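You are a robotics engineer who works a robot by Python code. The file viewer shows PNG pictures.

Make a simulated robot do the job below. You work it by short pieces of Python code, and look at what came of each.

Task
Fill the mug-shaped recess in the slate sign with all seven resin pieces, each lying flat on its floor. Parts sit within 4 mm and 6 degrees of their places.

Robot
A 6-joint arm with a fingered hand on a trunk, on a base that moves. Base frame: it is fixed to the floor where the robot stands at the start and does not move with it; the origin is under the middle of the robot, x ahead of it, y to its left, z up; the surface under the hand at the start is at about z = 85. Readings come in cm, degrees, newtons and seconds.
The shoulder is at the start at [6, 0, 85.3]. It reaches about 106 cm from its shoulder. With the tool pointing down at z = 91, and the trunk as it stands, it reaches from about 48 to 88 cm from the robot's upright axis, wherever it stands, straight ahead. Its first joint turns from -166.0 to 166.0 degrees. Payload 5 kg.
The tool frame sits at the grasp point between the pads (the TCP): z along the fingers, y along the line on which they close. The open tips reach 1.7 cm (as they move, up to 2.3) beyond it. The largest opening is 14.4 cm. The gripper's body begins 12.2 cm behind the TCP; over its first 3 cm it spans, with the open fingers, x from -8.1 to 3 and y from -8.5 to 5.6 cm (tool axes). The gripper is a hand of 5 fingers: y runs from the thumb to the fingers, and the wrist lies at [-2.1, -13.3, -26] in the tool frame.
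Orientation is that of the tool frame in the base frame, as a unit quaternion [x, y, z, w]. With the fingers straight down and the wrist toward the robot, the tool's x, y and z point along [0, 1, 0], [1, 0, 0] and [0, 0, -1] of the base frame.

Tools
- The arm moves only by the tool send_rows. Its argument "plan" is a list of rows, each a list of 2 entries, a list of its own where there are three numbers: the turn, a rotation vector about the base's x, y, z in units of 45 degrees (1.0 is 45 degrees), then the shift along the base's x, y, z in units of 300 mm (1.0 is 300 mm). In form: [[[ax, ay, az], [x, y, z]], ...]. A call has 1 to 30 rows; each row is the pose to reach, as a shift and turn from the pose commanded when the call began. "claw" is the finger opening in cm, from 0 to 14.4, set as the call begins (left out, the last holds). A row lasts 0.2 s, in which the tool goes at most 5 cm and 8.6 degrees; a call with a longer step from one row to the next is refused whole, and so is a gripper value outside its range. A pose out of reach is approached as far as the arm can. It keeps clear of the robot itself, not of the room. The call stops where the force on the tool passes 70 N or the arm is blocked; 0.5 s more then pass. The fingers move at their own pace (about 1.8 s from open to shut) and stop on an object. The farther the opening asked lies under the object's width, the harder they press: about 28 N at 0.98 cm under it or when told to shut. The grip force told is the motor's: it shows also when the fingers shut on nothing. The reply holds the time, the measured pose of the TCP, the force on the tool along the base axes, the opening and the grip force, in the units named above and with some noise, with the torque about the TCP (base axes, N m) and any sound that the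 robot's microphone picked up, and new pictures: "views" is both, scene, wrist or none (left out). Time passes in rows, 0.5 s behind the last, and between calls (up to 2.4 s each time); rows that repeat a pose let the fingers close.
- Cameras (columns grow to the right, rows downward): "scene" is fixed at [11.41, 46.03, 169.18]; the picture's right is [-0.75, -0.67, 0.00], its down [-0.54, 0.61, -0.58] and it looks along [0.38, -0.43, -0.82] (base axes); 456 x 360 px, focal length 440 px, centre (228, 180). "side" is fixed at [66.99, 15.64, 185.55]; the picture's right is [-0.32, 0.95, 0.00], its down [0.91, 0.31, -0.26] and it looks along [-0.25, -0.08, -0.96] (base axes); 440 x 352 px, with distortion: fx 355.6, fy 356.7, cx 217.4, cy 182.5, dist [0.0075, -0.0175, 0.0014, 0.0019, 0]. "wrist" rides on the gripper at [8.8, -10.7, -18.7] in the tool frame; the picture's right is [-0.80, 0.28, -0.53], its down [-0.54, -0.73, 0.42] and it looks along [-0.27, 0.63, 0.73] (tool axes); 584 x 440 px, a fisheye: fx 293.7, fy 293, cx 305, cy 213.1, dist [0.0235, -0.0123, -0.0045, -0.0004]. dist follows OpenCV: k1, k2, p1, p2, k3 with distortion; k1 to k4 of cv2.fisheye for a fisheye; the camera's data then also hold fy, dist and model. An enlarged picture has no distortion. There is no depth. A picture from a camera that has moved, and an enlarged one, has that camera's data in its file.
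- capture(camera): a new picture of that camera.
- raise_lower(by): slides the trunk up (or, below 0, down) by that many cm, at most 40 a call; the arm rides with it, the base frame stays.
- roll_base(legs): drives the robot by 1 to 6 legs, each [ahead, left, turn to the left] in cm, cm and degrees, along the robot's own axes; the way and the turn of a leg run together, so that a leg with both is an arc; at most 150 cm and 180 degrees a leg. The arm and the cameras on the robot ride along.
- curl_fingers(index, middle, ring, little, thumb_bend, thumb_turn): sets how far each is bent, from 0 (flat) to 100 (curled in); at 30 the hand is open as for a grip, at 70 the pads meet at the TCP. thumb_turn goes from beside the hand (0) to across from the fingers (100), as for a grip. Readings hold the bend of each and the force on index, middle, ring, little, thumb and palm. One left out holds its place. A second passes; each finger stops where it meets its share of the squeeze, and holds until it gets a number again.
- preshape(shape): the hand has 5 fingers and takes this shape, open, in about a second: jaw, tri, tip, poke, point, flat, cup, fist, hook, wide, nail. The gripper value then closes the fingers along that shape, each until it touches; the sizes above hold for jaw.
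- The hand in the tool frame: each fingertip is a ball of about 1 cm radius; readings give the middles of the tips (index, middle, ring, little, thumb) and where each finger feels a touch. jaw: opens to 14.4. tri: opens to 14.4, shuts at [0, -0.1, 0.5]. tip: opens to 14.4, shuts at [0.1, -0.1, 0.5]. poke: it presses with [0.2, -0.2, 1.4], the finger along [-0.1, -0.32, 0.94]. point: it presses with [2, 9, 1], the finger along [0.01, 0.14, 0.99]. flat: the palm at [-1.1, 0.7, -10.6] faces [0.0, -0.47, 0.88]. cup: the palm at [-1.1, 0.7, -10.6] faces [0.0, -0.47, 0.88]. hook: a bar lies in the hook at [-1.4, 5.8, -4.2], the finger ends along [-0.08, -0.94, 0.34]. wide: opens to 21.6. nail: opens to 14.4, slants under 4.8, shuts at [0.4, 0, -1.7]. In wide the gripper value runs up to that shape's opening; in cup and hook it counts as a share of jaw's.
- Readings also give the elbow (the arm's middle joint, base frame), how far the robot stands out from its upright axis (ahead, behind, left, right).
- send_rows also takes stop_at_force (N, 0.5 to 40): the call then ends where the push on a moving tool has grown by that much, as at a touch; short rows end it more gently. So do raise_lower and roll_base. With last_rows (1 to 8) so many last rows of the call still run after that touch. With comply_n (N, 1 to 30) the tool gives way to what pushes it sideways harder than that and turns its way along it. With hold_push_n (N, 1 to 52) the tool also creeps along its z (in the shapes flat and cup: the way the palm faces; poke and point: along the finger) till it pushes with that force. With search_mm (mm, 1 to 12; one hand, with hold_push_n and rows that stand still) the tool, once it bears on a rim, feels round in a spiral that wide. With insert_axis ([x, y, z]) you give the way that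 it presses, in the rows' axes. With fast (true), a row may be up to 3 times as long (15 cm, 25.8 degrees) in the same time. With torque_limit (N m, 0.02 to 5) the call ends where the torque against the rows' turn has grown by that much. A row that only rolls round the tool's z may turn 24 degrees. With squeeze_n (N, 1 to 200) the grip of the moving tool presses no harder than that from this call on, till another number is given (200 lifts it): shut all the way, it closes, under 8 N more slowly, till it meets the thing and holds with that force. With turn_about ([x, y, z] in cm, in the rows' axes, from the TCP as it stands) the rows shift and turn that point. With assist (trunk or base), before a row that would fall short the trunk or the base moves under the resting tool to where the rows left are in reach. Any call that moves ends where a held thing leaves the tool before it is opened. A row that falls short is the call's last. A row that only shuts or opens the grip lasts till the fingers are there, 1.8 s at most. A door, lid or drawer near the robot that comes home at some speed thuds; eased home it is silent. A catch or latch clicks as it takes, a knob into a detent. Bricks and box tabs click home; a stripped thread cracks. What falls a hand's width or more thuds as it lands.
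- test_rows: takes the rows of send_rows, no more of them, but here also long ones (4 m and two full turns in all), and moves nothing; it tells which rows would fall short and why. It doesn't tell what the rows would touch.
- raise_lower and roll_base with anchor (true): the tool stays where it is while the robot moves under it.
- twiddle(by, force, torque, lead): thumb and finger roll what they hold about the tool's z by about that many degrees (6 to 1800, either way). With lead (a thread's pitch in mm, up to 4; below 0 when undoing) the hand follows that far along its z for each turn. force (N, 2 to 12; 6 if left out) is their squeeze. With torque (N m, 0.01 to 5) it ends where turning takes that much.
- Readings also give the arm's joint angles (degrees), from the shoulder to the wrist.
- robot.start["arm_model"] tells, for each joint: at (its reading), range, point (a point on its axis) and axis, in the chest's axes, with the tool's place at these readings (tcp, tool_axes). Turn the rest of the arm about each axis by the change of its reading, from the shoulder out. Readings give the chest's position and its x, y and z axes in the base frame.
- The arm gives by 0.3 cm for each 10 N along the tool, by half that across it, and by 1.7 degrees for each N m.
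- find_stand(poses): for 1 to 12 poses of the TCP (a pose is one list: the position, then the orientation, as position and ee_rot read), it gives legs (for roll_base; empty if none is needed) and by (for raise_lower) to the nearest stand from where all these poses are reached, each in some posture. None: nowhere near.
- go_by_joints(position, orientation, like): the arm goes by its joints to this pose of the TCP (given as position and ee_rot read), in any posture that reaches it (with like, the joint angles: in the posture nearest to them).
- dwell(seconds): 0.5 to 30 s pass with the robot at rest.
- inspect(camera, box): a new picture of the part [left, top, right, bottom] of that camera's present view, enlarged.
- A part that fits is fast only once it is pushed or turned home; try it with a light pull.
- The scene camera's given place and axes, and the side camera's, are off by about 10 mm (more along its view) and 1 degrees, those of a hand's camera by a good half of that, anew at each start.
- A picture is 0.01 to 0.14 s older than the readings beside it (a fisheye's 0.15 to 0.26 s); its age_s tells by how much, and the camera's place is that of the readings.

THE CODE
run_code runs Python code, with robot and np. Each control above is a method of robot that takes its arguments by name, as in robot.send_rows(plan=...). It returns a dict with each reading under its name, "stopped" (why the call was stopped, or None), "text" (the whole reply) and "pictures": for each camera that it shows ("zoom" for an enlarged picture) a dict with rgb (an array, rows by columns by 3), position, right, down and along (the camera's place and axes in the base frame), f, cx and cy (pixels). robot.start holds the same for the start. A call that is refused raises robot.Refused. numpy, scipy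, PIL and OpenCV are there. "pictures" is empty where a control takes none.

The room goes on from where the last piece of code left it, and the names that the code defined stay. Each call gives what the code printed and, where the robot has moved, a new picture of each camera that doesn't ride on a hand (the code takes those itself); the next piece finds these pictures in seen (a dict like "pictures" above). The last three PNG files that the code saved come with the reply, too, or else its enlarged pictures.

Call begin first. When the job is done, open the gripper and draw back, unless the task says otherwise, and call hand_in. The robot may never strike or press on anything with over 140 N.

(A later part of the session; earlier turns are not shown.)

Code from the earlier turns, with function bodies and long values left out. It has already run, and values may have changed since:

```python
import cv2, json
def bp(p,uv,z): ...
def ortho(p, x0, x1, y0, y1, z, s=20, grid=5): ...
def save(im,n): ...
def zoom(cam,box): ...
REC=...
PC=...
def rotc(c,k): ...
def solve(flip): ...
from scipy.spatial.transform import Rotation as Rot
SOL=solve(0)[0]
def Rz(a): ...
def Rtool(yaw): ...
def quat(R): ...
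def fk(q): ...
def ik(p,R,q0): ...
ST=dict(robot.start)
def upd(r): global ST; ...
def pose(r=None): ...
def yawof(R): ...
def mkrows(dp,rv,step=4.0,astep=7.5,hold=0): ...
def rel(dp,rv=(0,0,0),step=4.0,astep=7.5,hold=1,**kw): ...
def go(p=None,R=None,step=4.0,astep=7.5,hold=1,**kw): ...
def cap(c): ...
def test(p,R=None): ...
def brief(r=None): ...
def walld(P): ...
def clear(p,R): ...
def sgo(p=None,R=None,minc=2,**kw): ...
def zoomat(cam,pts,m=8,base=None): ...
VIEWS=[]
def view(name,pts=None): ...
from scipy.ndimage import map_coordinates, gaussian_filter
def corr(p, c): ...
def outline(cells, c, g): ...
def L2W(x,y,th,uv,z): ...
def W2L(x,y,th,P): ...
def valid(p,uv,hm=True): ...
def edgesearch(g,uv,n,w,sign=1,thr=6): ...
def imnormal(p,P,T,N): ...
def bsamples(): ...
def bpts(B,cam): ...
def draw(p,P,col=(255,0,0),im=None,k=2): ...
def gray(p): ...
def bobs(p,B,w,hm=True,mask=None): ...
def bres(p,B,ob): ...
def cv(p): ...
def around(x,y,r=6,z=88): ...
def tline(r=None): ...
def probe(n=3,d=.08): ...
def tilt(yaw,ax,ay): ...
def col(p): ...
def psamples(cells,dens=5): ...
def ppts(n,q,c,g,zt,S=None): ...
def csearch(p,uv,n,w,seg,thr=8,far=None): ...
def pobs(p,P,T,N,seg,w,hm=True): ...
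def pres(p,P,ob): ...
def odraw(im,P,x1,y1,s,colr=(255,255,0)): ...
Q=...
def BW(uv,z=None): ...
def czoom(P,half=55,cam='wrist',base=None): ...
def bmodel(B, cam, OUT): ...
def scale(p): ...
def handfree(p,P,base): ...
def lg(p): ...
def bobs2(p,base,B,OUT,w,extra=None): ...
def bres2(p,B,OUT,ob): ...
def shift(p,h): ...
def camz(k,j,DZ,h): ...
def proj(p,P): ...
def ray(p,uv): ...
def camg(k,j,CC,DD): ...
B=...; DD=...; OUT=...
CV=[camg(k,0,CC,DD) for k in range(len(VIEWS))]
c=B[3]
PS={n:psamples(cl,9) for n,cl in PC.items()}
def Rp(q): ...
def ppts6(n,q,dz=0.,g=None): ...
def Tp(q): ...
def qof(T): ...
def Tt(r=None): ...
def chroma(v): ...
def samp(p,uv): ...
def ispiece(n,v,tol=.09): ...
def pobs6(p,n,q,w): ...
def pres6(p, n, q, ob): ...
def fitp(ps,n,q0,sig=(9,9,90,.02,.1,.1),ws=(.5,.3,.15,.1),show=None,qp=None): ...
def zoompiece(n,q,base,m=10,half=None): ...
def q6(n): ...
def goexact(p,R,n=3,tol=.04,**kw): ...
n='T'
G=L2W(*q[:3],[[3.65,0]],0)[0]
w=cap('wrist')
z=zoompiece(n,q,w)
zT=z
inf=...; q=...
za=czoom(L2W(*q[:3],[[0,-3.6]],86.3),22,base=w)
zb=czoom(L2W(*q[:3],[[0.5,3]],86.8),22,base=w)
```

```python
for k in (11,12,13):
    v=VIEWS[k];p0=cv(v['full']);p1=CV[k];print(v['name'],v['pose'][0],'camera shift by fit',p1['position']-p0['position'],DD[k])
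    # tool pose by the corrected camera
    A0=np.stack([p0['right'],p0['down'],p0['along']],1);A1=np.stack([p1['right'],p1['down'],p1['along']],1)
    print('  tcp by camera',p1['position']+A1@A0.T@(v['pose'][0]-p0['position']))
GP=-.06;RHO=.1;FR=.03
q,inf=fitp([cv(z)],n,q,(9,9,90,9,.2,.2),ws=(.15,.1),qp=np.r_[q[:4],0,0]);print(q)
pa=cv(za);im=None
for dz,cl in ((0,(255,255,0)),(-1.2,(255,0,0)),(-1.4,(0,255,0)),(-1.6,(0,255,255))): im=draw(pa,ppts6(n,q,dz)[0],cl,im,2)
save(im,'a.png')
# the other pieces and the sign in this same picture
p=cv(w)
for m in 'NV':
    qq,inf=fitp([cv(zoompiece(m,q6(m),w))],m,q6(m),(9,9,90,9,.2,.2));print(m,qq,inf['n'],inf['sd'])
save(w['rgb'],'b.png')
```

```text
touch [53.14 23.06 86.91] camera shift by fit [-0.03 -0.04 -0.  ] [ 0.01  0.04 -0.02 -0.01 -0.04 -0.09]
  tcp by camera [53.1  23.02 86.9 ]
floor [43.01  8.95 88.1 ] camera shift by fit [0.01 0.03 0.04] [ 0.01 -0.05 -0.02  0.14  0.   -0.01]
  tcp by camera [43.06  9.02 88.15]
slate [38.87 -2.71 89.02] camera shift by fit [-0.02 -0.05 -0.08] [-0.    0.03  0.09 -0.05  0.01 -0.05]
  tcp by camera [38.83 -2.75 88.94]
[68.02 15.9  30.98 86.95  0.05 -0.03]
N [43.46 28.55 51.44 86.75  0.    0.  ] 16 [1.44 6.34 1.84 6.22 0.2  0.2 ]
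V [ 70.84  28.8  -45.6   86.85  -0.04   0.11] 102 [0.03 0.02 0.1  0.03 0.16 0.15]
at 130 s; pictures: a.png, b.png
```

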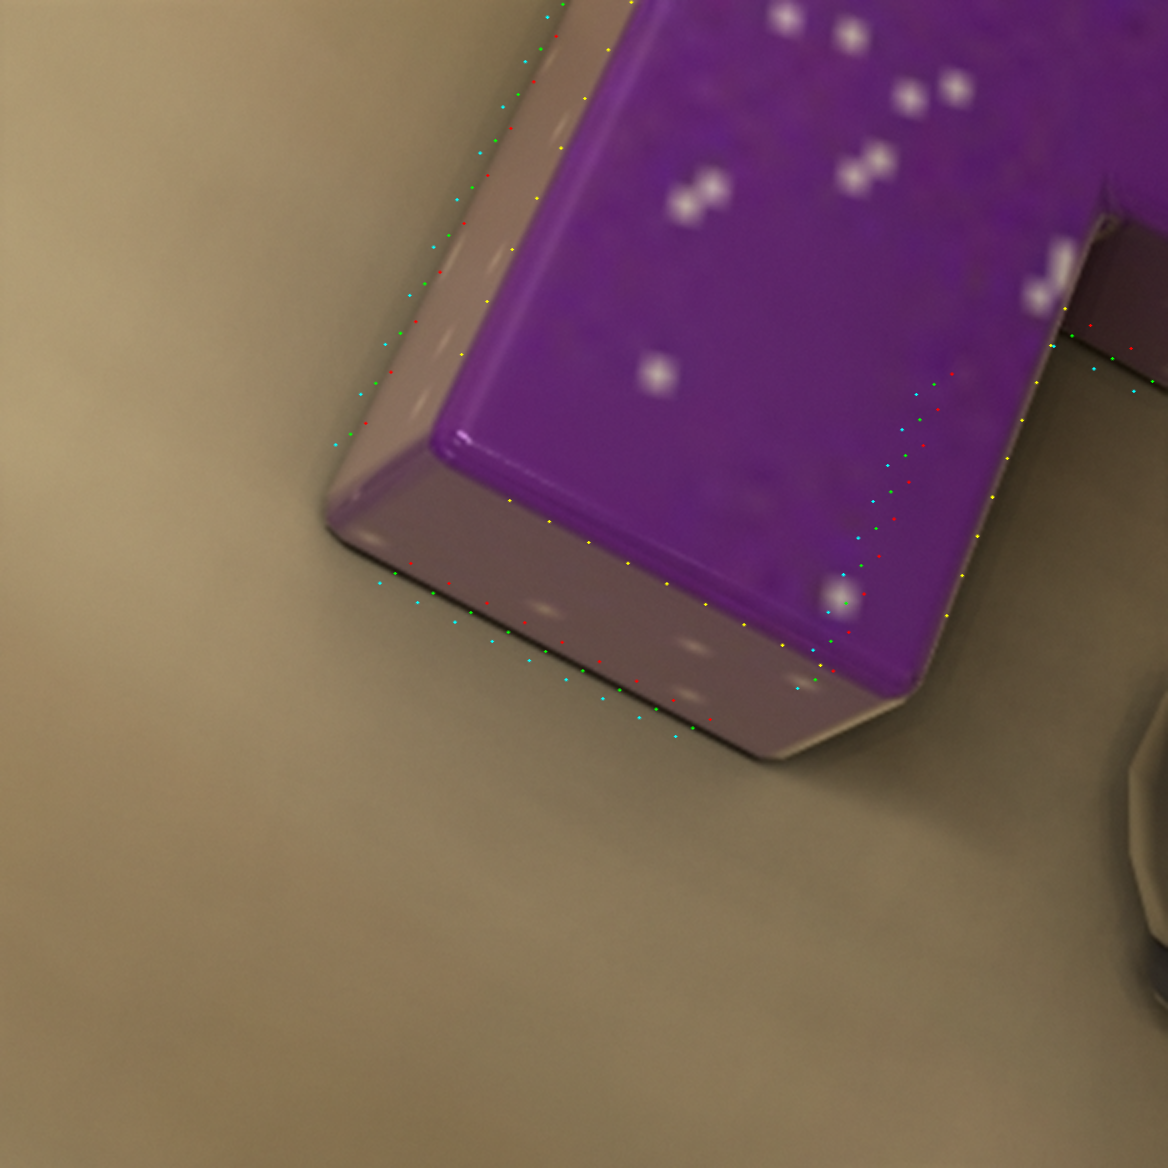

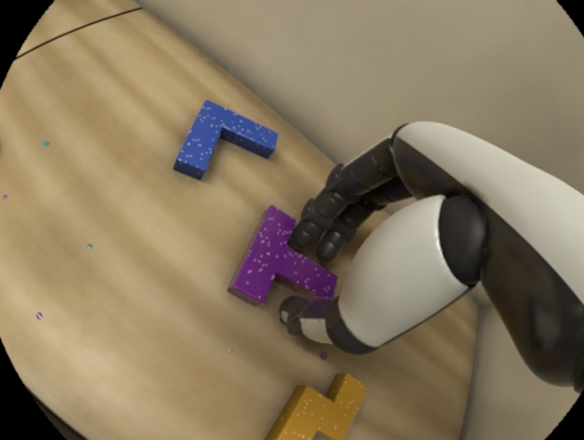

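```python
TH=1.55;ZP=86.85
def intool(q): return np.linalg.inv(Tt())@Tp(q)
def ptool(M):
    # origin in the tool frame, tilt of the piece's up against -z, heading of u
    return 'o %s up %s ang %.2f'%(np.round(M[:3,3],2),np.round(np.degrees(M[:2,2]),1),np.degrees(np.arctan2(M[1,0],M[0,0])))
def held(n,M,show='a.png',ws=(.4,.2,.1),sig=(9,9,90,9,20,20)):
    global w,z
    q=qof(Tt()@M);w=cap('wrist');z=zoompiece(n,q,w,12)
    q,inf=fitp([cv(z)],n,q,sig,ws=ws,show=show);M=intool(q)
    print('held',q,inf['n'],'med %.3f'%inf['med'],'sd',inf['sd'],'|',ptool(M));return M,q
R=pose()[1];rel(np.array([0,0,.45])+R@[-.15,0,0],step=.3,hold=2);brief()
rel([0,0,0],hold=6,claw=0,squeeze_n=8);brief();print(ST['fingertips'])
M,q=held(n,intool(q))
rel([0,0,2],step=.4,hold=2);brief()
M,q=held(n,M)
```

```text
t 130.5 p [69.95 12.67 87.14] yaw 30.8 z [-0.001, -0.002, -1.0] F [0.0, 0.2, -0.9] open 4.09 gf 0.1 ff [0.1, 0.1, 0.0, 0.0, 0.1, 0.1] stop None ['mean force: [0.05, -0.09, 0.5]', "joints allow a turn about the tool's z of: [130.0, -70.0]"]
t 132.9 p [69.96 12.69 87.16] yaw 30.8 z [-0.001, -0.002, -1.0] F [0.6, 0.0, 1.4] open 1.86 gf 8.0 ff [4.3, 3.0, 0.0, 0.0, 7.0, 0.0] stop None ['mean force: [0.02, 0.17, 0.42]', 'touch: [[1.26, 1.03, 0.7], [-1.16, 0.96, 0.81], -, -, [0.03, -1.48, 0.73]]', "joints allow a turn about the tool's z of: [130.0, -70.0]"]
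[[1.13, 1.81, 0.61], [-1.1, 1.84, 0.51], [-3.59, -0.79, -9.19], [-5.19, -0.82, -9.85], [0.02, -2.32, 0.42]]
held [67.8  15.82 30.32 86.92  0.12  0.17] 87 med 0.003 sd [0.05 0.01 0.19 0.09 0.36 0.57] | o [ 3.8  -0.25  0.23] up [-0.2 -0. ] ang -179.50
t 134.4 p [69.81 12.59 89.16] yaw 30.8 z [-0.001, -0.002, -1.0] F [-0.3, -2.0, -1.5] open 1.84 gf 8.5 ff [3.6, 3.2, 0.0, 0.0, 6.4, 0.0] stop None ['mean force: [-0.07, -0.37, -0.51]', 'touch: [[1.16, 1.09, 0.82], [-1.2, 1.03, 0.67], -, -, [0.01, -1.51, 0.81]]', "joints allow a turn about the tool's z of: [120.0, -60.0]"]
held [67.79 15.75 30.27 88.83 -1.   -1.53] 88 med 0.003 sd [0.05 0.01 0.18 0.09 0.34 0.62] | o [ 3.75 -0.12  0.33] up [ 1.6 -0.9] ang -179.44
at 134 s; pictures: scene, side, a.png
```

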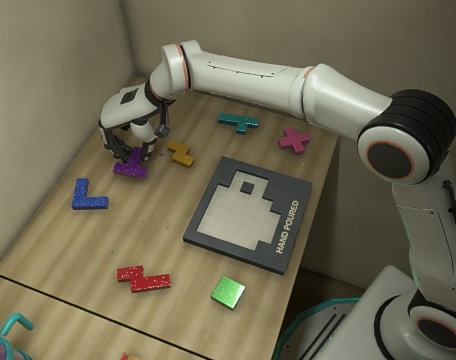

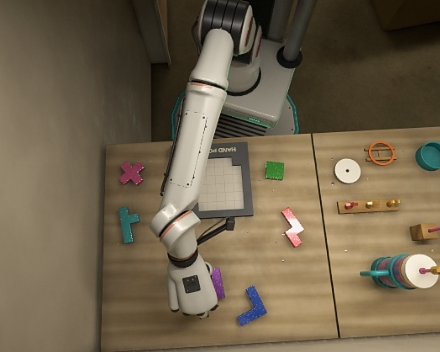

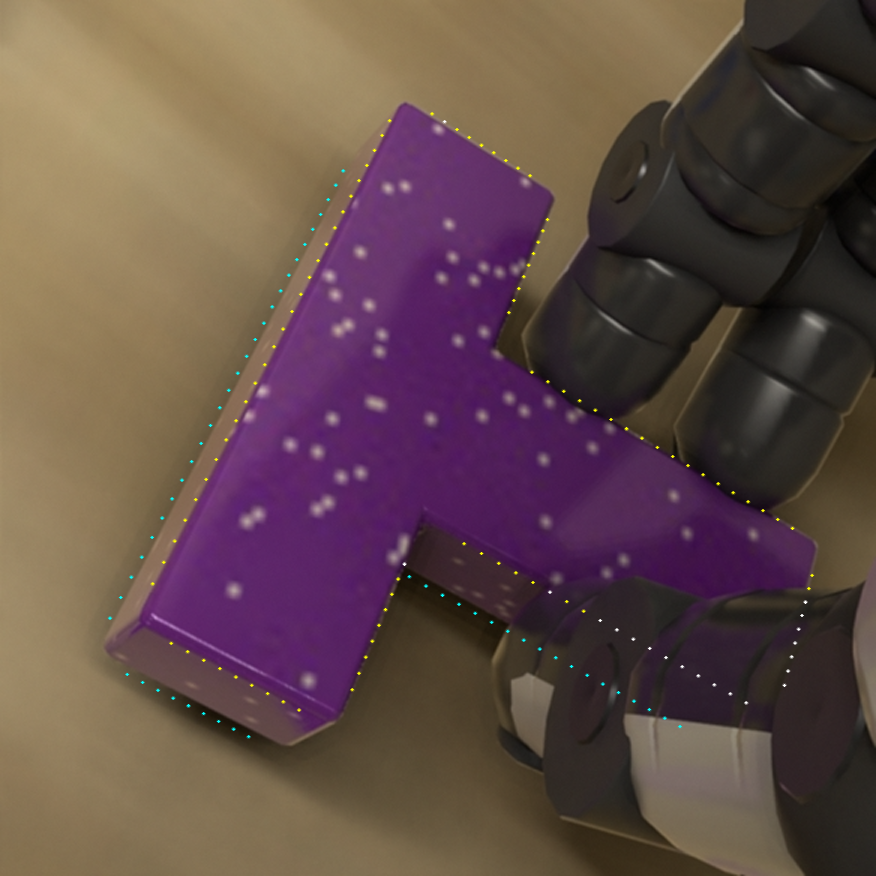

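```python
def target(n,ztop=None,k=None):
    f_,k0,i,j=SOL[n][1];P=BW([i,j])[0]
    return np.array([P[0],P[1],B[2]+90*k0,B[5]-B[6]+TH if ztop is None else ztop,0,0])
PLACED={}
def prism_mask(p,items,grow=.1):
    H,W=p['rgb'].shape[:2];m=np.zeros((H,W),np.uint8)
    for n,q in items:
        R=Rp(q)
        for (i,j) in PC[n]:
            L=np.array([[i*c+a*(c/2+grow),j*c+b*(c/2+grow),zz] for a in(-1,1) for b in(-1,1) for zz in(grow,-TH)])
            P=L@R.T+[q[0],q[1],q[3]]
            if (((P-p['position'])@p['along'])<1).any(): continue
            uv=np.clip(proj(p,P),-5000,5000);cv2.fillConvexPoly(m,cv2.convexHull(uv.astype(np.float32)).astype(np.int32),1)
    return m
def unmasked(p,m,P):
    uv=proj(p,P);H,W=m.shape
    return m[np.clip(uv[:,1].round().astype(int),0,H-1),np.clip(uv[:,0].round().astype(int),0,W-1)]==0
def fitcam(pics,items,show=None,ws=(3.5,2,1.2,.8)):
    # pics[0] is the full wrist picture; gives the correction of the camera against the sign
    d=np.zeros(6);sig=np.array([.15,.15,.15,.3,.3,.3])
    for p in pics: lg(p)
    base=[cv(p) for p in pics]
    for w_ in ws:
        ps=[corr(p,d) for p in base];obs=[]
        for p in ps:
            m=prism_mask(p,items,.05+.06*w_)
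            obs.append(bobs2(p,ps[0],B,OUT,max(1.25,w_*scale(p)),lambda P,N,kind:unmasked(p,m,P)))
        def f(x): return np.concatenate([bres2(corr(p,x),B,OUT,o)/(.35*max(1,w_/1.2)*max(1,scale(p)*w_/4)) for p,o in zip(base,obs)])
        for it in range(6):
            r=f(d);J=np.stack([(f(d+1e-4*e)-r)/1e-4 for e in np.eye(6)],1);wt=.3/(1+r**2)
            H=J.T@(J*wt[:,None])+np.diag(1/sig**2);d=d-np.linalg.solve(H,J.T@(wt*r)+d/sig**2)
    ps=[corr(p,d) for p in base]
    if show:
        ims=[]
        for p,o in zip(ps,obs): ims.append(draw(p,bmodel(B,p['position'],OUT)[0][o['ok']],k=1))
        Hh=max(i.shape[0] for i in ims);save(np.hstack([np.pad(i,((0,Hh-i.shape[0]),(0,0),(0,0))) for i in ims]),show)
    return d,dict(n=len(r),med=np.median(np.abs(r)),H=H,ps=ps)
def camT(p):
    T=np.eye(4);T[:3,:3]=np.stack([p['right'],p['down'],p['along']],1);T[:3,3]=p['position'];return T
def errs(n,q,tg=None):
    tg=target(n) if tg is None else tg;cen=np.r_[np.mean(PC[n],0)*c,-TH,1]
    a=Tp(q)@cen;b=Tp(tg)@cen;e=W2L(0,0,B[2],(a-b)[:3])[0]
    return np.array([e[0],e[1],(q[2]-tg[2]+180)%360-180,a[2]-(B[5]-B[6])])
def measure(n,M,spots=(),tg=None,sig=(9,9,90,9,20,20),ws=(.3,.15,.1),show=True):
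    global w,z,LAST
    w=cap('wrist');q=qof(Tt()@M);z=zoompiece(n,q,w,14)
    q,inf=fitp([cv(z)],n,q,sig,ws=ws,show='a.png' if show else None);M=intool(q)
    zs=[czoom(BW(s_),60,base=w) for s_ in spots]
    d,ci=fitcam([w,z]+zs,[(n,q)]+list(PLACED.items()),'b.png' if show else None)
    X=camT(ci['ps'][0])@np.linalg.inv(camT(cv(w)));qb=qof(X@Tp(q));e=errs(n,qb,tg)
    print('%s: du %.3f dv %.3f dth %.2f bottom over floor %.2f tilt %s | %s n%d med%.3f | cam n%d med%.2f off %s'%(n,*e,np.round(qb[4:],1),ptool(M),inf['n'],inf['med'],ci['n'],ci['med'],np.round((qb-q)[[0,1,3,2]],2)))
    LAST=dict(X=X,q=qb,ci=ci,inf=inf,pz=ci['ps'][1]);return M,qb,e
def carry(n,M,tg,**kw):
    T=Tp(tg)@np.linalg.inv(M);return sgo(T[:3,3],T[:3,:3],**kw)
rel([0,0,3.5],step=1)
carry(n,M,target(n,93),step=2.5,astep=5);carry(n,M,target(n,89.6),step=1,hold=3);brief();print(ST['joint angles'])
M,q,e=measure(n,M,[(0,5),(0,1)])
```

```text
t 141.9 p [44.97  6.03 89.86] yaw -67.4 z [0.022, 0.025, -0.999] F [-0.1, -0.2, -0.1] open 1.79 gf 7.6 ff [3.5, 3.1, 0.1, 0.1, 6.2, 0.0] stop None ['mean force: [0.18, -0.03, -0.61]', 'touch: [[1.19, 1.1, 0.79], [-1.28, 1.02, 0.8], -, -, [0.0, -1.51, 0.86]]', "joints allow a turn about the tool's z of: [150.0, -60.0]"]
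[-24.3, -2.4, 0.0, 118.7, -62.5, 81.4, 85.5]
T: du -0.135 dv 0.128 dth 0.70 bottom over floor 1.31 tilt [ 0.6 -0. ] | o [ 3.84 -0.21  0.41] up [ 1.5 -0.3] ang -179.85 n80 med0.003 | cam n123 med0.32 off [ 0.01  0.11 -0.04  0.05]
at 142 s; pictures: scene, side, a.png
```

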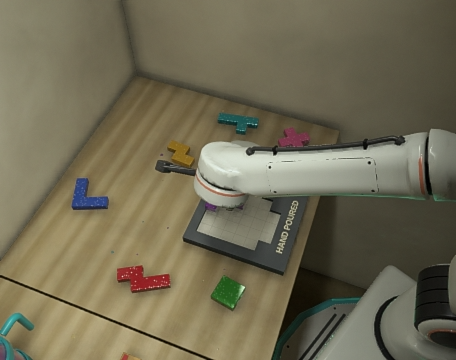

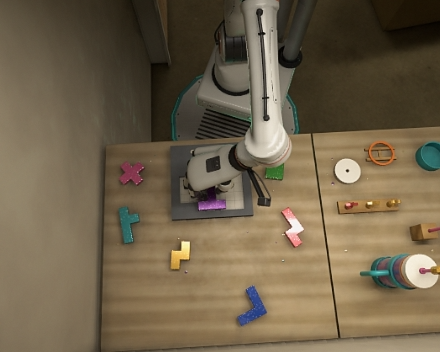

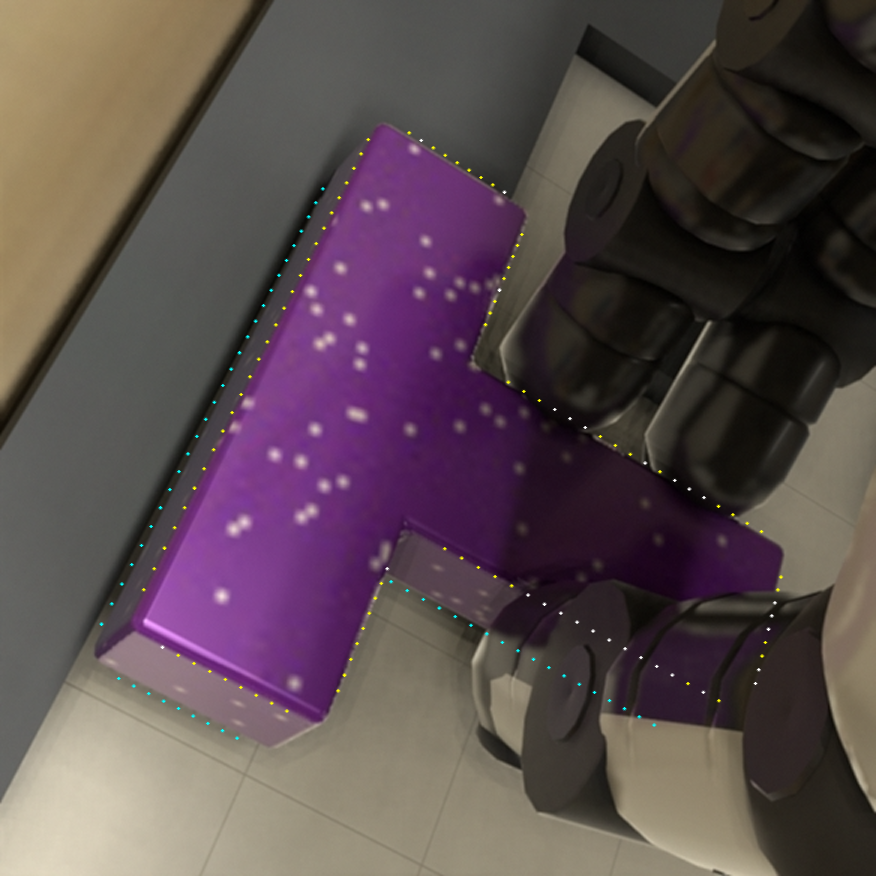

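```python
def correct(n,q,dz=0,tg=None,off=(0,0),tiltgain=.6,**kw):
    e=errs(n,q,tg);cen=(Tp(q)@np.r_[np.mean(PC[n],0)*c,-TH,1])[:3]
    rv=np.array([-q[4]*tiltgain,-q[5]*tiltgain,-e[2]]);dR=Rot.from_rotvec(np.radians(rv)).as_matrix()
    p=(LAST['X']@Tt())[:3,3];dp=(dR-np.eye(3))@(p-cen)+L2W(0,0,B[2],np.array(off)-e[:2],dz)[0]
    return rel(dp,rv,step=.3,hold=2,**kw)
for i in range(2):
    correct(n,q,dz=-.15);brief();M,q,e=measure(n,M,[(0,5),(0,1)])
im=cv2.imread('b.png');print(im.shape);cv2.imwrite('c.png',cv2.resize(im,None,fx=.75,fy=.75,interpolation=cv2.INTER_AREA))
```

```text
t 142.6 p [44.86  6.02 89.77] yaw -68.4 z [0.029, 0.018, -0.999] F [0.5, -0.2, -1.3] open 1.79 gf 8.3 ff [3.5, 3.0, 0.1, 0.0, 6.2, 0.0] stop None ['mean force: [0.12, 0.15, -0.81]', 'touch: [[1.14, 1.09, 0.8], [-1.22, 0.98, 0.85], -, -, [0.05, -1.51, 0.79]]', "joints allow a turn about the tool's z of: [150.0, -60.0]"]
T: du 0.045 dv 0.032 dth 0.13 bottom over floor 1.09 tilt [ 0.4 -0.1] | o [ 3.85 -0.17  0.52] up [ 1.6 -0.4] ang 179.93 n75 med0.004 | cam n126 med0.29 off [ 0.04  0.   -0.07  0.3 ]
t 143.3 p [44.79  6.07 89.51] yaw -68.3 z [0.026, 0.013, -1.0] F [0.1, -0.4, -1.0] open 1.79 gf 8.2 ff [3.4, 3.1, 0.1, 0.0, 6.2, 0.1] stop None ['mean force: [0.17, -0.4, -0.41]', 'touch: [[1.26, 1.15, 0.84], [-1.17, 1.02, 0.78], -, -, [0.0, -1.48, 0.79]]', "joints allow a turn about the tool's z of: [150.0, -60.0]"]
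T: du 0.803 dv -0.277 dth 1.50 bottom over floor -0.13 tilt [-3.6 -4.3] | o [3.43 0.5  1.4 ] up [-1.  -5.1] ang 178.47 n52 med0.007 | cam n128 med0.34 off [ 0.1   0.03 -0.07  0.2 ]
(584, 2336, 3)
at 143 s; pictures: scene, side, a.png, c.png
```

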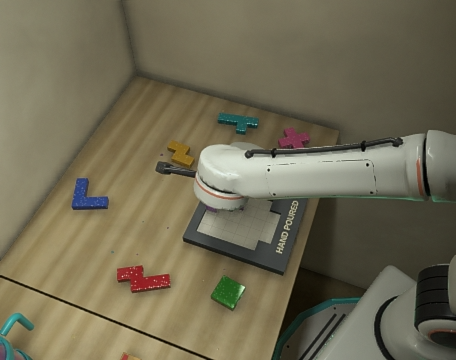

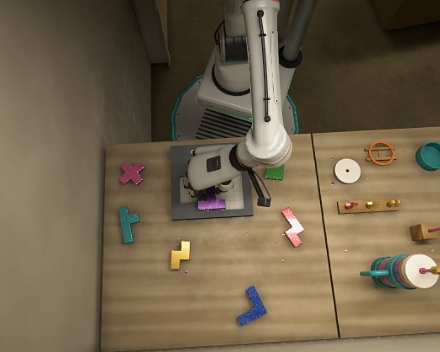

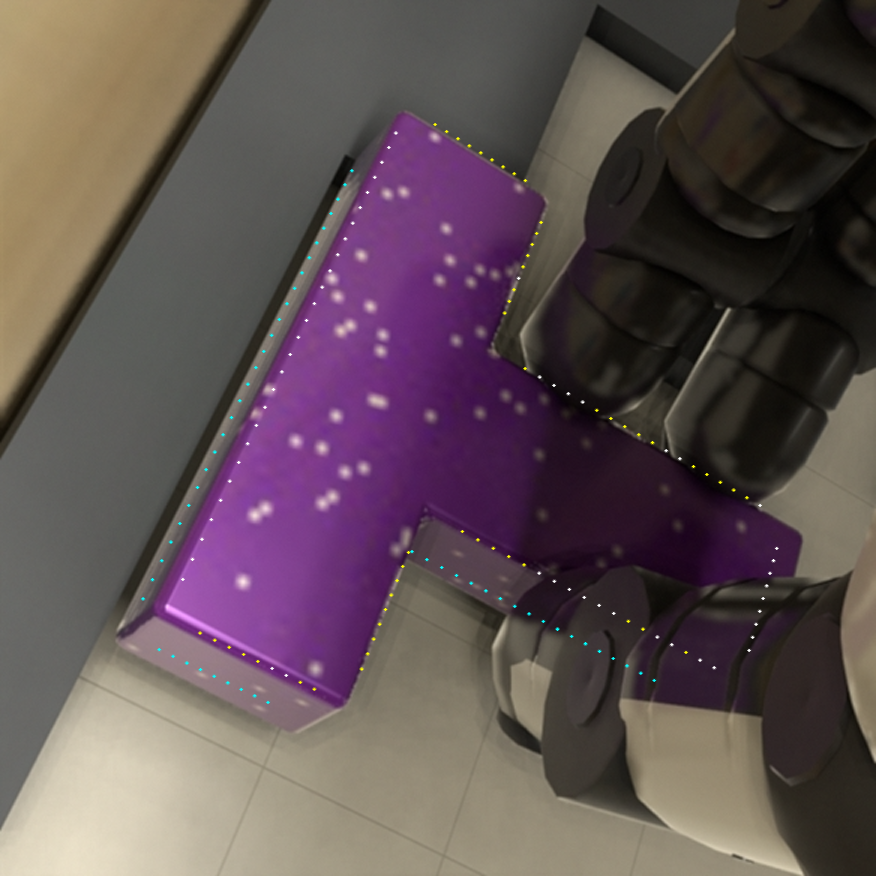

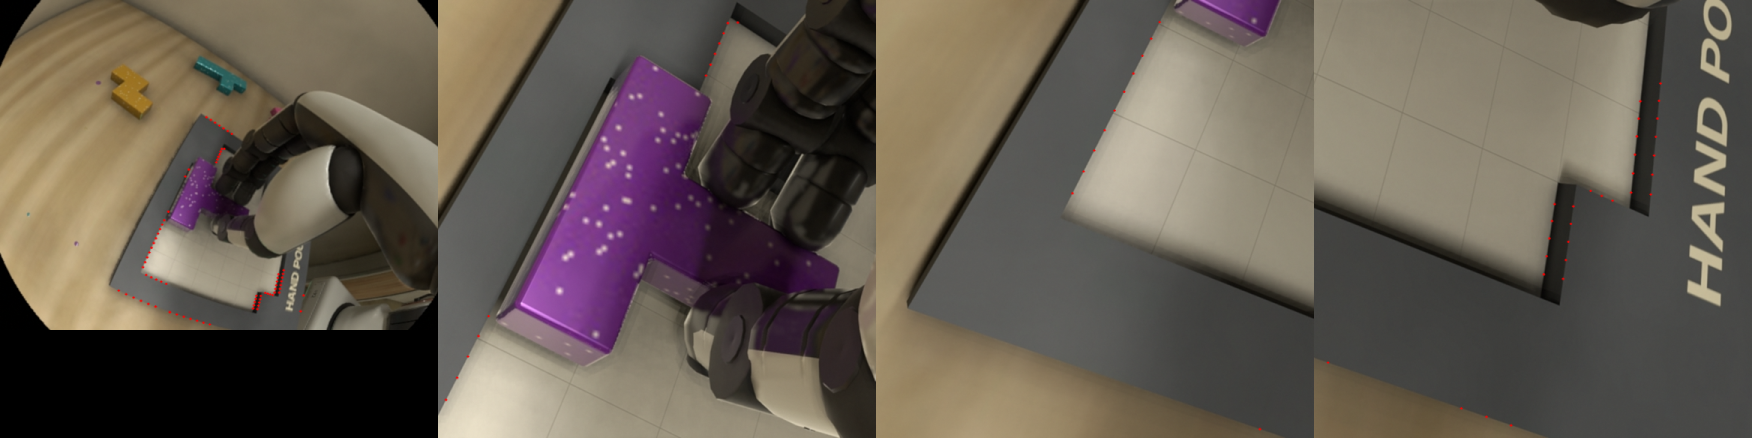

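```python
from scipy.ndimage import maximum_filter
from scipy.spatial import cKDTree
def ppcm(p,q):
    P=np.array([q[0],q[1],q[3]]);return np.linalg.norm(np.diff(proj(p,[P,P+.1*np.array(p['right'])]),axis=0))*10
def blobs(p,k):
    g=p['rgb'].astype(float).min(2);g=np.log(g+12);s=max(.8,.055*k)
    d=gaussian_filter(g,s)-gaussian_filter(g,2*s);m=(d==maximum_filter(d,int(2*s)*2+1))&(d>.035)
    v,u=np.nonzero(m);H,W=d.shape;ok=(u>3)&(v>3)&(u<W-4)&(v<H-4);u,v=u[ok],v[ok]
    dx=(d[v,u+1]-d[v,u-1])/2;dy=(d[v+1,u]-d[v-1,u])/2;xx=d[v,u+1]+d[v,u-1]-2*d[v,u];yy=d[v+1,u]+d[v-1,u]-2*d[v,u];xy=(d[v+1,u+1]+d[v-1,u-1]-d[v+1,u-1]-d[v-1,u+1])/4
    det=xx*yy-xy**2;ok=det>.14*(xx+yy)**2
    return np.c_[u-(yy*dx-xy*dy)/det,v-(xx*dy-xy*dx)/det][ok]
def inside(n,L,m):
    cs=set(PC[n]);ok=np.ones(len(L),bool)
    for a in(-m,m):
        for b in(-m,m): ok&=np.array([(int(np.round((x+a)/c)),int(np.round((y+b)/c))) in cs for x,y in L[:,:2]],bool)
    return ok
def ringok(p,n,uv,k):
    a=np.linspace(0,2*np.pi,10,endpoint=False);R_=.22*k*np.c_[np.cos(a),np.sin(a)]
    return np.array([ispiece(n,samp(p,u+R_),.13).mean()>.5 for u in uv],bool)
def specks(p,n,q):
    k=ppcm(p,q);uv=blobs(p,k);T=Tp(q);d=ray(p,uv);o=np.array(p['position']);t=((T[:3,3]-o)@T[:3,2])/(d@T[:3,2])
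    L=(o+d*t[:,None]-T[:3,3])@T[:3,:3];ok=inside(n,L,.27);L=L[ok];uv=uv[ok];ok=ringok(p,n,uv,k);return L[ok],uv[ok]
SP={}
def track(p,n,q0,rad=.6,sig=(9,9,90,9,20,20),qp=None):
    L=SP[n];q=np.array(q0,float);k=ppcm(p,q);uv=blobs(p,k);tr=cKDTree(uv);sig=np.array(sig,float);qp=q.copy() if qp is None else qp
    def pr(x): T=Tp(x);return proj(p,L@T[:3,:3].T+T[:3,3])
    u=pr(q);dd=(uv[None]-u[:,None]).reshape(-1,2);dd=dd[np.linalg.norm(dd,axis=1)<rad*k]
    sc=np.exp(-((dd[:,None]-dd[None])**2).sum(-1)/(2*(.06*k)**2)).sum(1);sh=dd[sc.argmax()]
    for it,gate in enumerate((.14,.12,.08,.05,.04)):
        ds,ix=tr.query(pr(q)+(sh if it==0 else 0));ok=ds<gate*k;fs=max(.006,gate/6)*k
        def f(x): return (pr(x)[ok]-uv[ix[ok]]).ravel()/fs
        for j in range(5):
            r=f(q);J=np.stack([(f(q+1e-4*e)-r)/1e-4 for e in np.eye(6)],1);wt=np.repeat(1/(1+(r.reshape(-1,2)**2).sum(1)/2),2) if (it or j) else np.ones(len(r))
            H=J.T@(J*wt[:,None])+np.diag(1/sig**2);q=q-np.linalg.solve(H,J.T@(wt*r)+(q-qp)/sig**2)
    return q,dict(n=int(ok.sum()),of=len(L),med=np.median(np.abs(f(q)))*fs/k,sd=np.sqrt(np.diag(np.linalg.inv(H))),uv=uv[ix],ok=ok)
def showp(p,n,q,name='a.png',extra=()):
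    im=draw(p,ppts6(n,q)[0],(255,255,0),k=1.5);P,T,N=ppts6(n,q,-TH);fr=((np.array(p['position'])-P)*N).sum(1)>0;im=draw(p,P[fr],(0,255,255),im,1.5)
    if n in SP: T=Tp(q);im=draw(p,SP[n]@T[:3,:3].T+T[:3,3],(255,0,0),im,1.5)
    if name: save(im,name)
    return im
qT=np.array([68.02,15.9,30.98,86.95,0,0]);qT,inf=fitp([cv(zT)],n,qT,(9,9,90,9,.1,.1),ws=(.15,.1));print(qT)
SP[n],_=specks(cv(zT),n,qT);print(len(SP[n]))
M=np.eye(4);M[:3,:3]=np.diag([-1,1,-1.]);M[:3,3]=[3.8,-.2,.35]
q,inf=track(cv(z),n,qof(Tt()@M));M=intool(q);print(q,inf['n'],inf['med'],inf['sd'],ptool(M));showp(cv(z),n,q)
qb=qof(LAST['X']@Tp(q));print(errs(n,qb),qb)
```

```text
[68.01 15.9  30.98 86.96  0.02 -0.01]
54
[ 48.31   7.56 -68.58  89.27   0.52   0.05] 40 0.0007833607932323129 [0.   0.01 0.04 0.02 0.11 0.09] o [ 3.81 -0.09  0.35] up [1.5 0.3] ang -179.74
[ 0.03  0.   -0.18  0.99] [ 48.41   7.6  -68.38  89.2    0.54   0.04]
at 143 s; pictures: a.png
```

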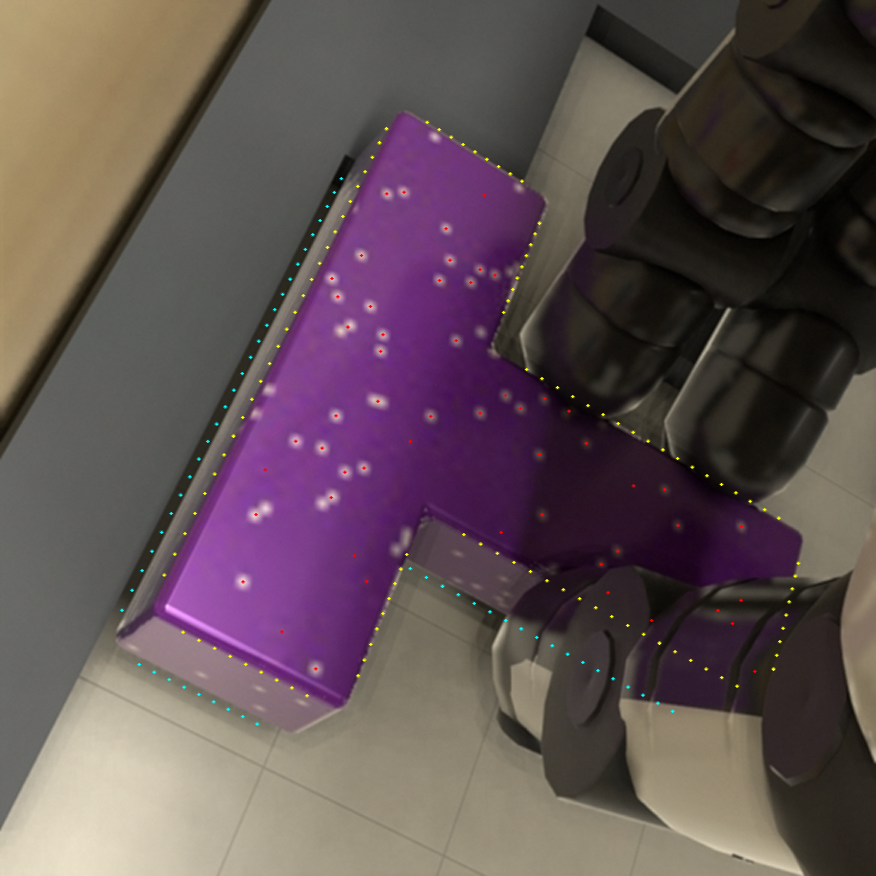

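```python
def bsamples(dens=9):
    o=[]
    for a,b,n_ in outline(REC,1,0):
        L=np.linalg.norm(b-a)
        for t in np.linspace(.15,L-.15,int(L*dens)): o.append(np.r_[a+(b-a)*t/L,n_])
    return np.array(o)
BS=bsamples()
def measure(n,M,spots=(),tg=None,show=True):
    global w,z,LAST
    w=cap('wrist');q=qof(Tt()@M);z=zoompiece(n,q,w,14)
    q,inf=track(cv(z),n,q);M=intool(q)
    zs=[czoom(BW(s_),60,base=w) for s_ in spots]
    d,ci=fitcam([w,z]+zs,[(n,q)]+list(PLACED.items()))
    X=camT(ci['ps'][0])@np.linalg.inv(camT(cv(w)));qb=qof(X@Tp(q));e=errs(n,qb,tg)
    print('%s: du %.3f dv %.3f dth %.2f bottom over floor %.2f tilt %s | %s n%d/%d med%.3f | cam n%d med%.2f off %s'%(n,*e,np.round(qb[4:],1),ptool(M),inf['n'],inf['of'],inf['med'],ci['n'],ci['med'],np.round((qb-q)[[0,1,3,2]],2)))
    LAST=dict(X=X,q=qb,ci=ci,inf=inf,pz=ci['ps'][1])
    if show: showp(ci['ps'][1],n,qb)
    return M,qb,e
def st(): print('   ',ST['position'],'open',ST['opening'],ST['finger forces'],[l for l in tline() if l.startswith('mean')],'STOP' if ST['stopped'] else '')
SPT=[(0,5),(0,1)]
M,q,e=measure(n,M,SPT)
correct(n,q,dz=-.05,off=(-.01,-.01));M,q,e=measure(n,M,SPT)
rel([0,0,-.45],step=.1,hold=2,stop_at_force=2.5);st();M,q,e=measure(n,M,SPT)
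```

```text
T: du -0.052 dv 0.010 dth -0.14 bottom over floor 1.03 tilt [ 0.5 -0.1] | o [ 3.81 -0.08  0.35] up [1.5 0.4] ang -179.75 n41/54 med0.001 | cam n237 med0.48 off [ 0.07  0.12 -0.02  0.24]
T: du -0.041 dv -0.052 dth -0.12 bottom over floor 0.90 tilt [0.  0.3] | o [ 3.74 -0.2   0.43] up [1.7 0.1] ang 179.89 n39/54 med0.001 | cam n232 med0.50 off [0.05 0.17 0.02 0.  ]
    [44.89, 5.92, 89.46] open 0.89 [0.1, 0.0, 0.0, 0.1, 0.3, 0.0] [] STOP
T: du -0.047 dv -0.240 dth 0.20 bottom over floor 0.08 tilt [-0.2 -0.2] | o [ 3.52 -0.26  1.24] up [ 1.3 -0.3] ang 179.55 n35/54 med0.001 | cam n292 med0.68 off [ 0.05  0.14 -0.   -0.01]
at 145 s; pictures: scene, side, a.png
```

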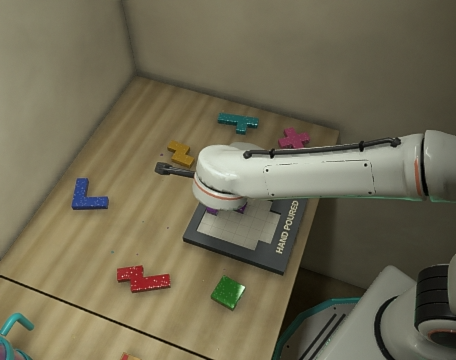

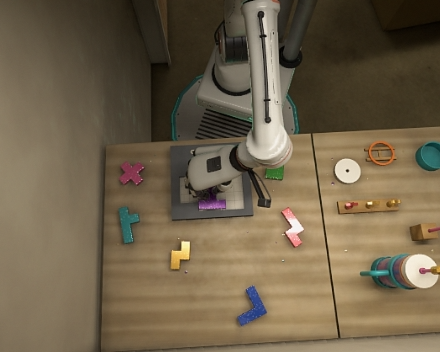

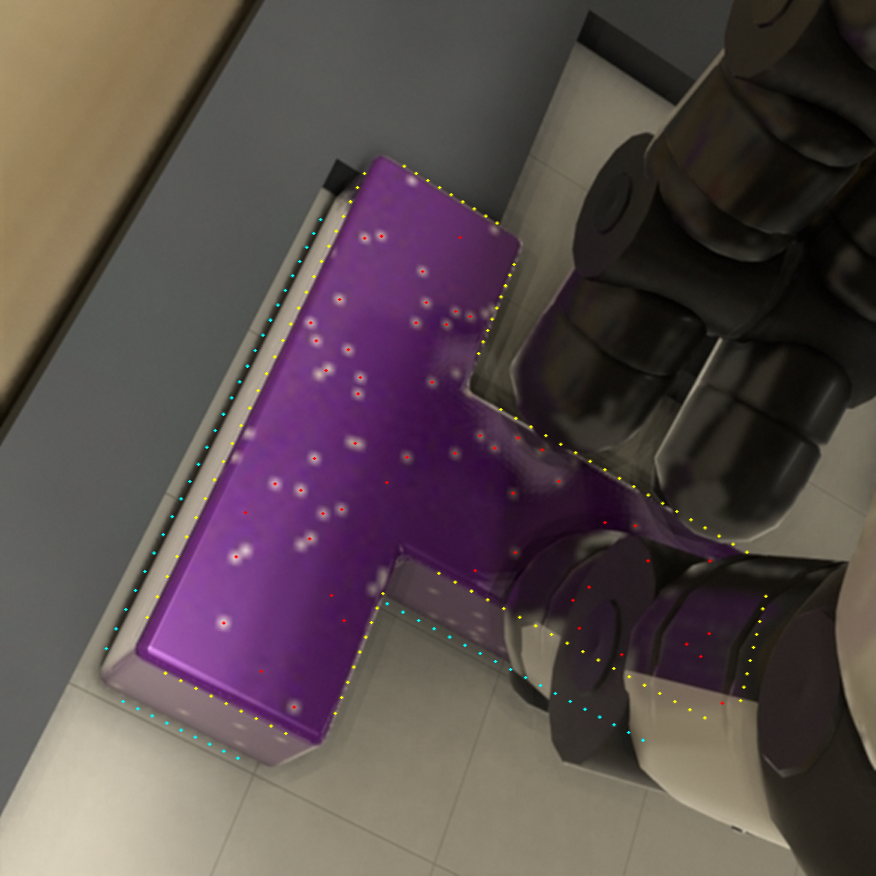

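```python
print(ST['stopped'],ST['fingertips'],ST['gripper_force'])
ci=LAST['ci'];ims=[]
for p in ci['ps']:
    m=prism_mask(p,[(n,q)],.1);o=bobs2(p,ci['ps'][0],B,OUT,max(1.25,.8*scale(p)),lambda P,N,kind:unmasked(p,m,P))
    r=bres2(p,B,OUT,o);kk=o['kind'][o['ok']];print(round(scale(p),1),[(m_,int((kk==m_).sum()),round(float(np.median(r[kk==m_])),2),round(float(np.median(np.abs(r[kk==m_]))),2)) for m_ in range(5) if (kk==m_).any()])
    ims.append(cv2.resize(draw(p,bmodel(B,p['position'],OUT)[0][o['ok']],k=2),(880,880 if p['rgb'].shape[0]>500 else 663)))
save(np.vstack([np.hstack([np.pad(ims[0],((0,217),(0,0),(0,0))),ims[1]]),np.hstack(ims[2:])]),'b.png')
rel([0,0,1.5],step=.5);rel([0,0,0],claw=4,hold=3);st();PLACED['T']=q
```

```text
stopped in row 2: the held thing left the tool; the commanded pose is now the measured one [[1.21, 1.25, 0.56], [-1.18, 1.2, 0.53], [-3.54, -0.96, -7.75], [-5.27, -1.23, -8.83], [-0.02, -1.55, 0.4]] 0.1
1.0 [(0, 22, 0.37, 0.37), (1, 52, 0.42, 0.42), (2, 21, 0.08, 0.09), (4, 21, -0.7, 0.7)]
3.9 [(0, 1, 0.27, 0.27), (1, 46, 0.07, 0.09), (2, 1, -0.28, 0.28)]
3.2 [(1, 43, -0.27, 0.27)]
3.6 [(0, 21, -0.02, 0.04), (1, 25, 0.13, 0.22), (2, 20, -0.01, 0.05)]
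    [44.84, 5.96, 90.95] open 4.03 [0.0, 0.1, 0.1, 0.1, 0.0, 0.0] ['mean force: [0.03, -0.08, -0.03]']
at 148 s; pictures: scene, side, b.png
```

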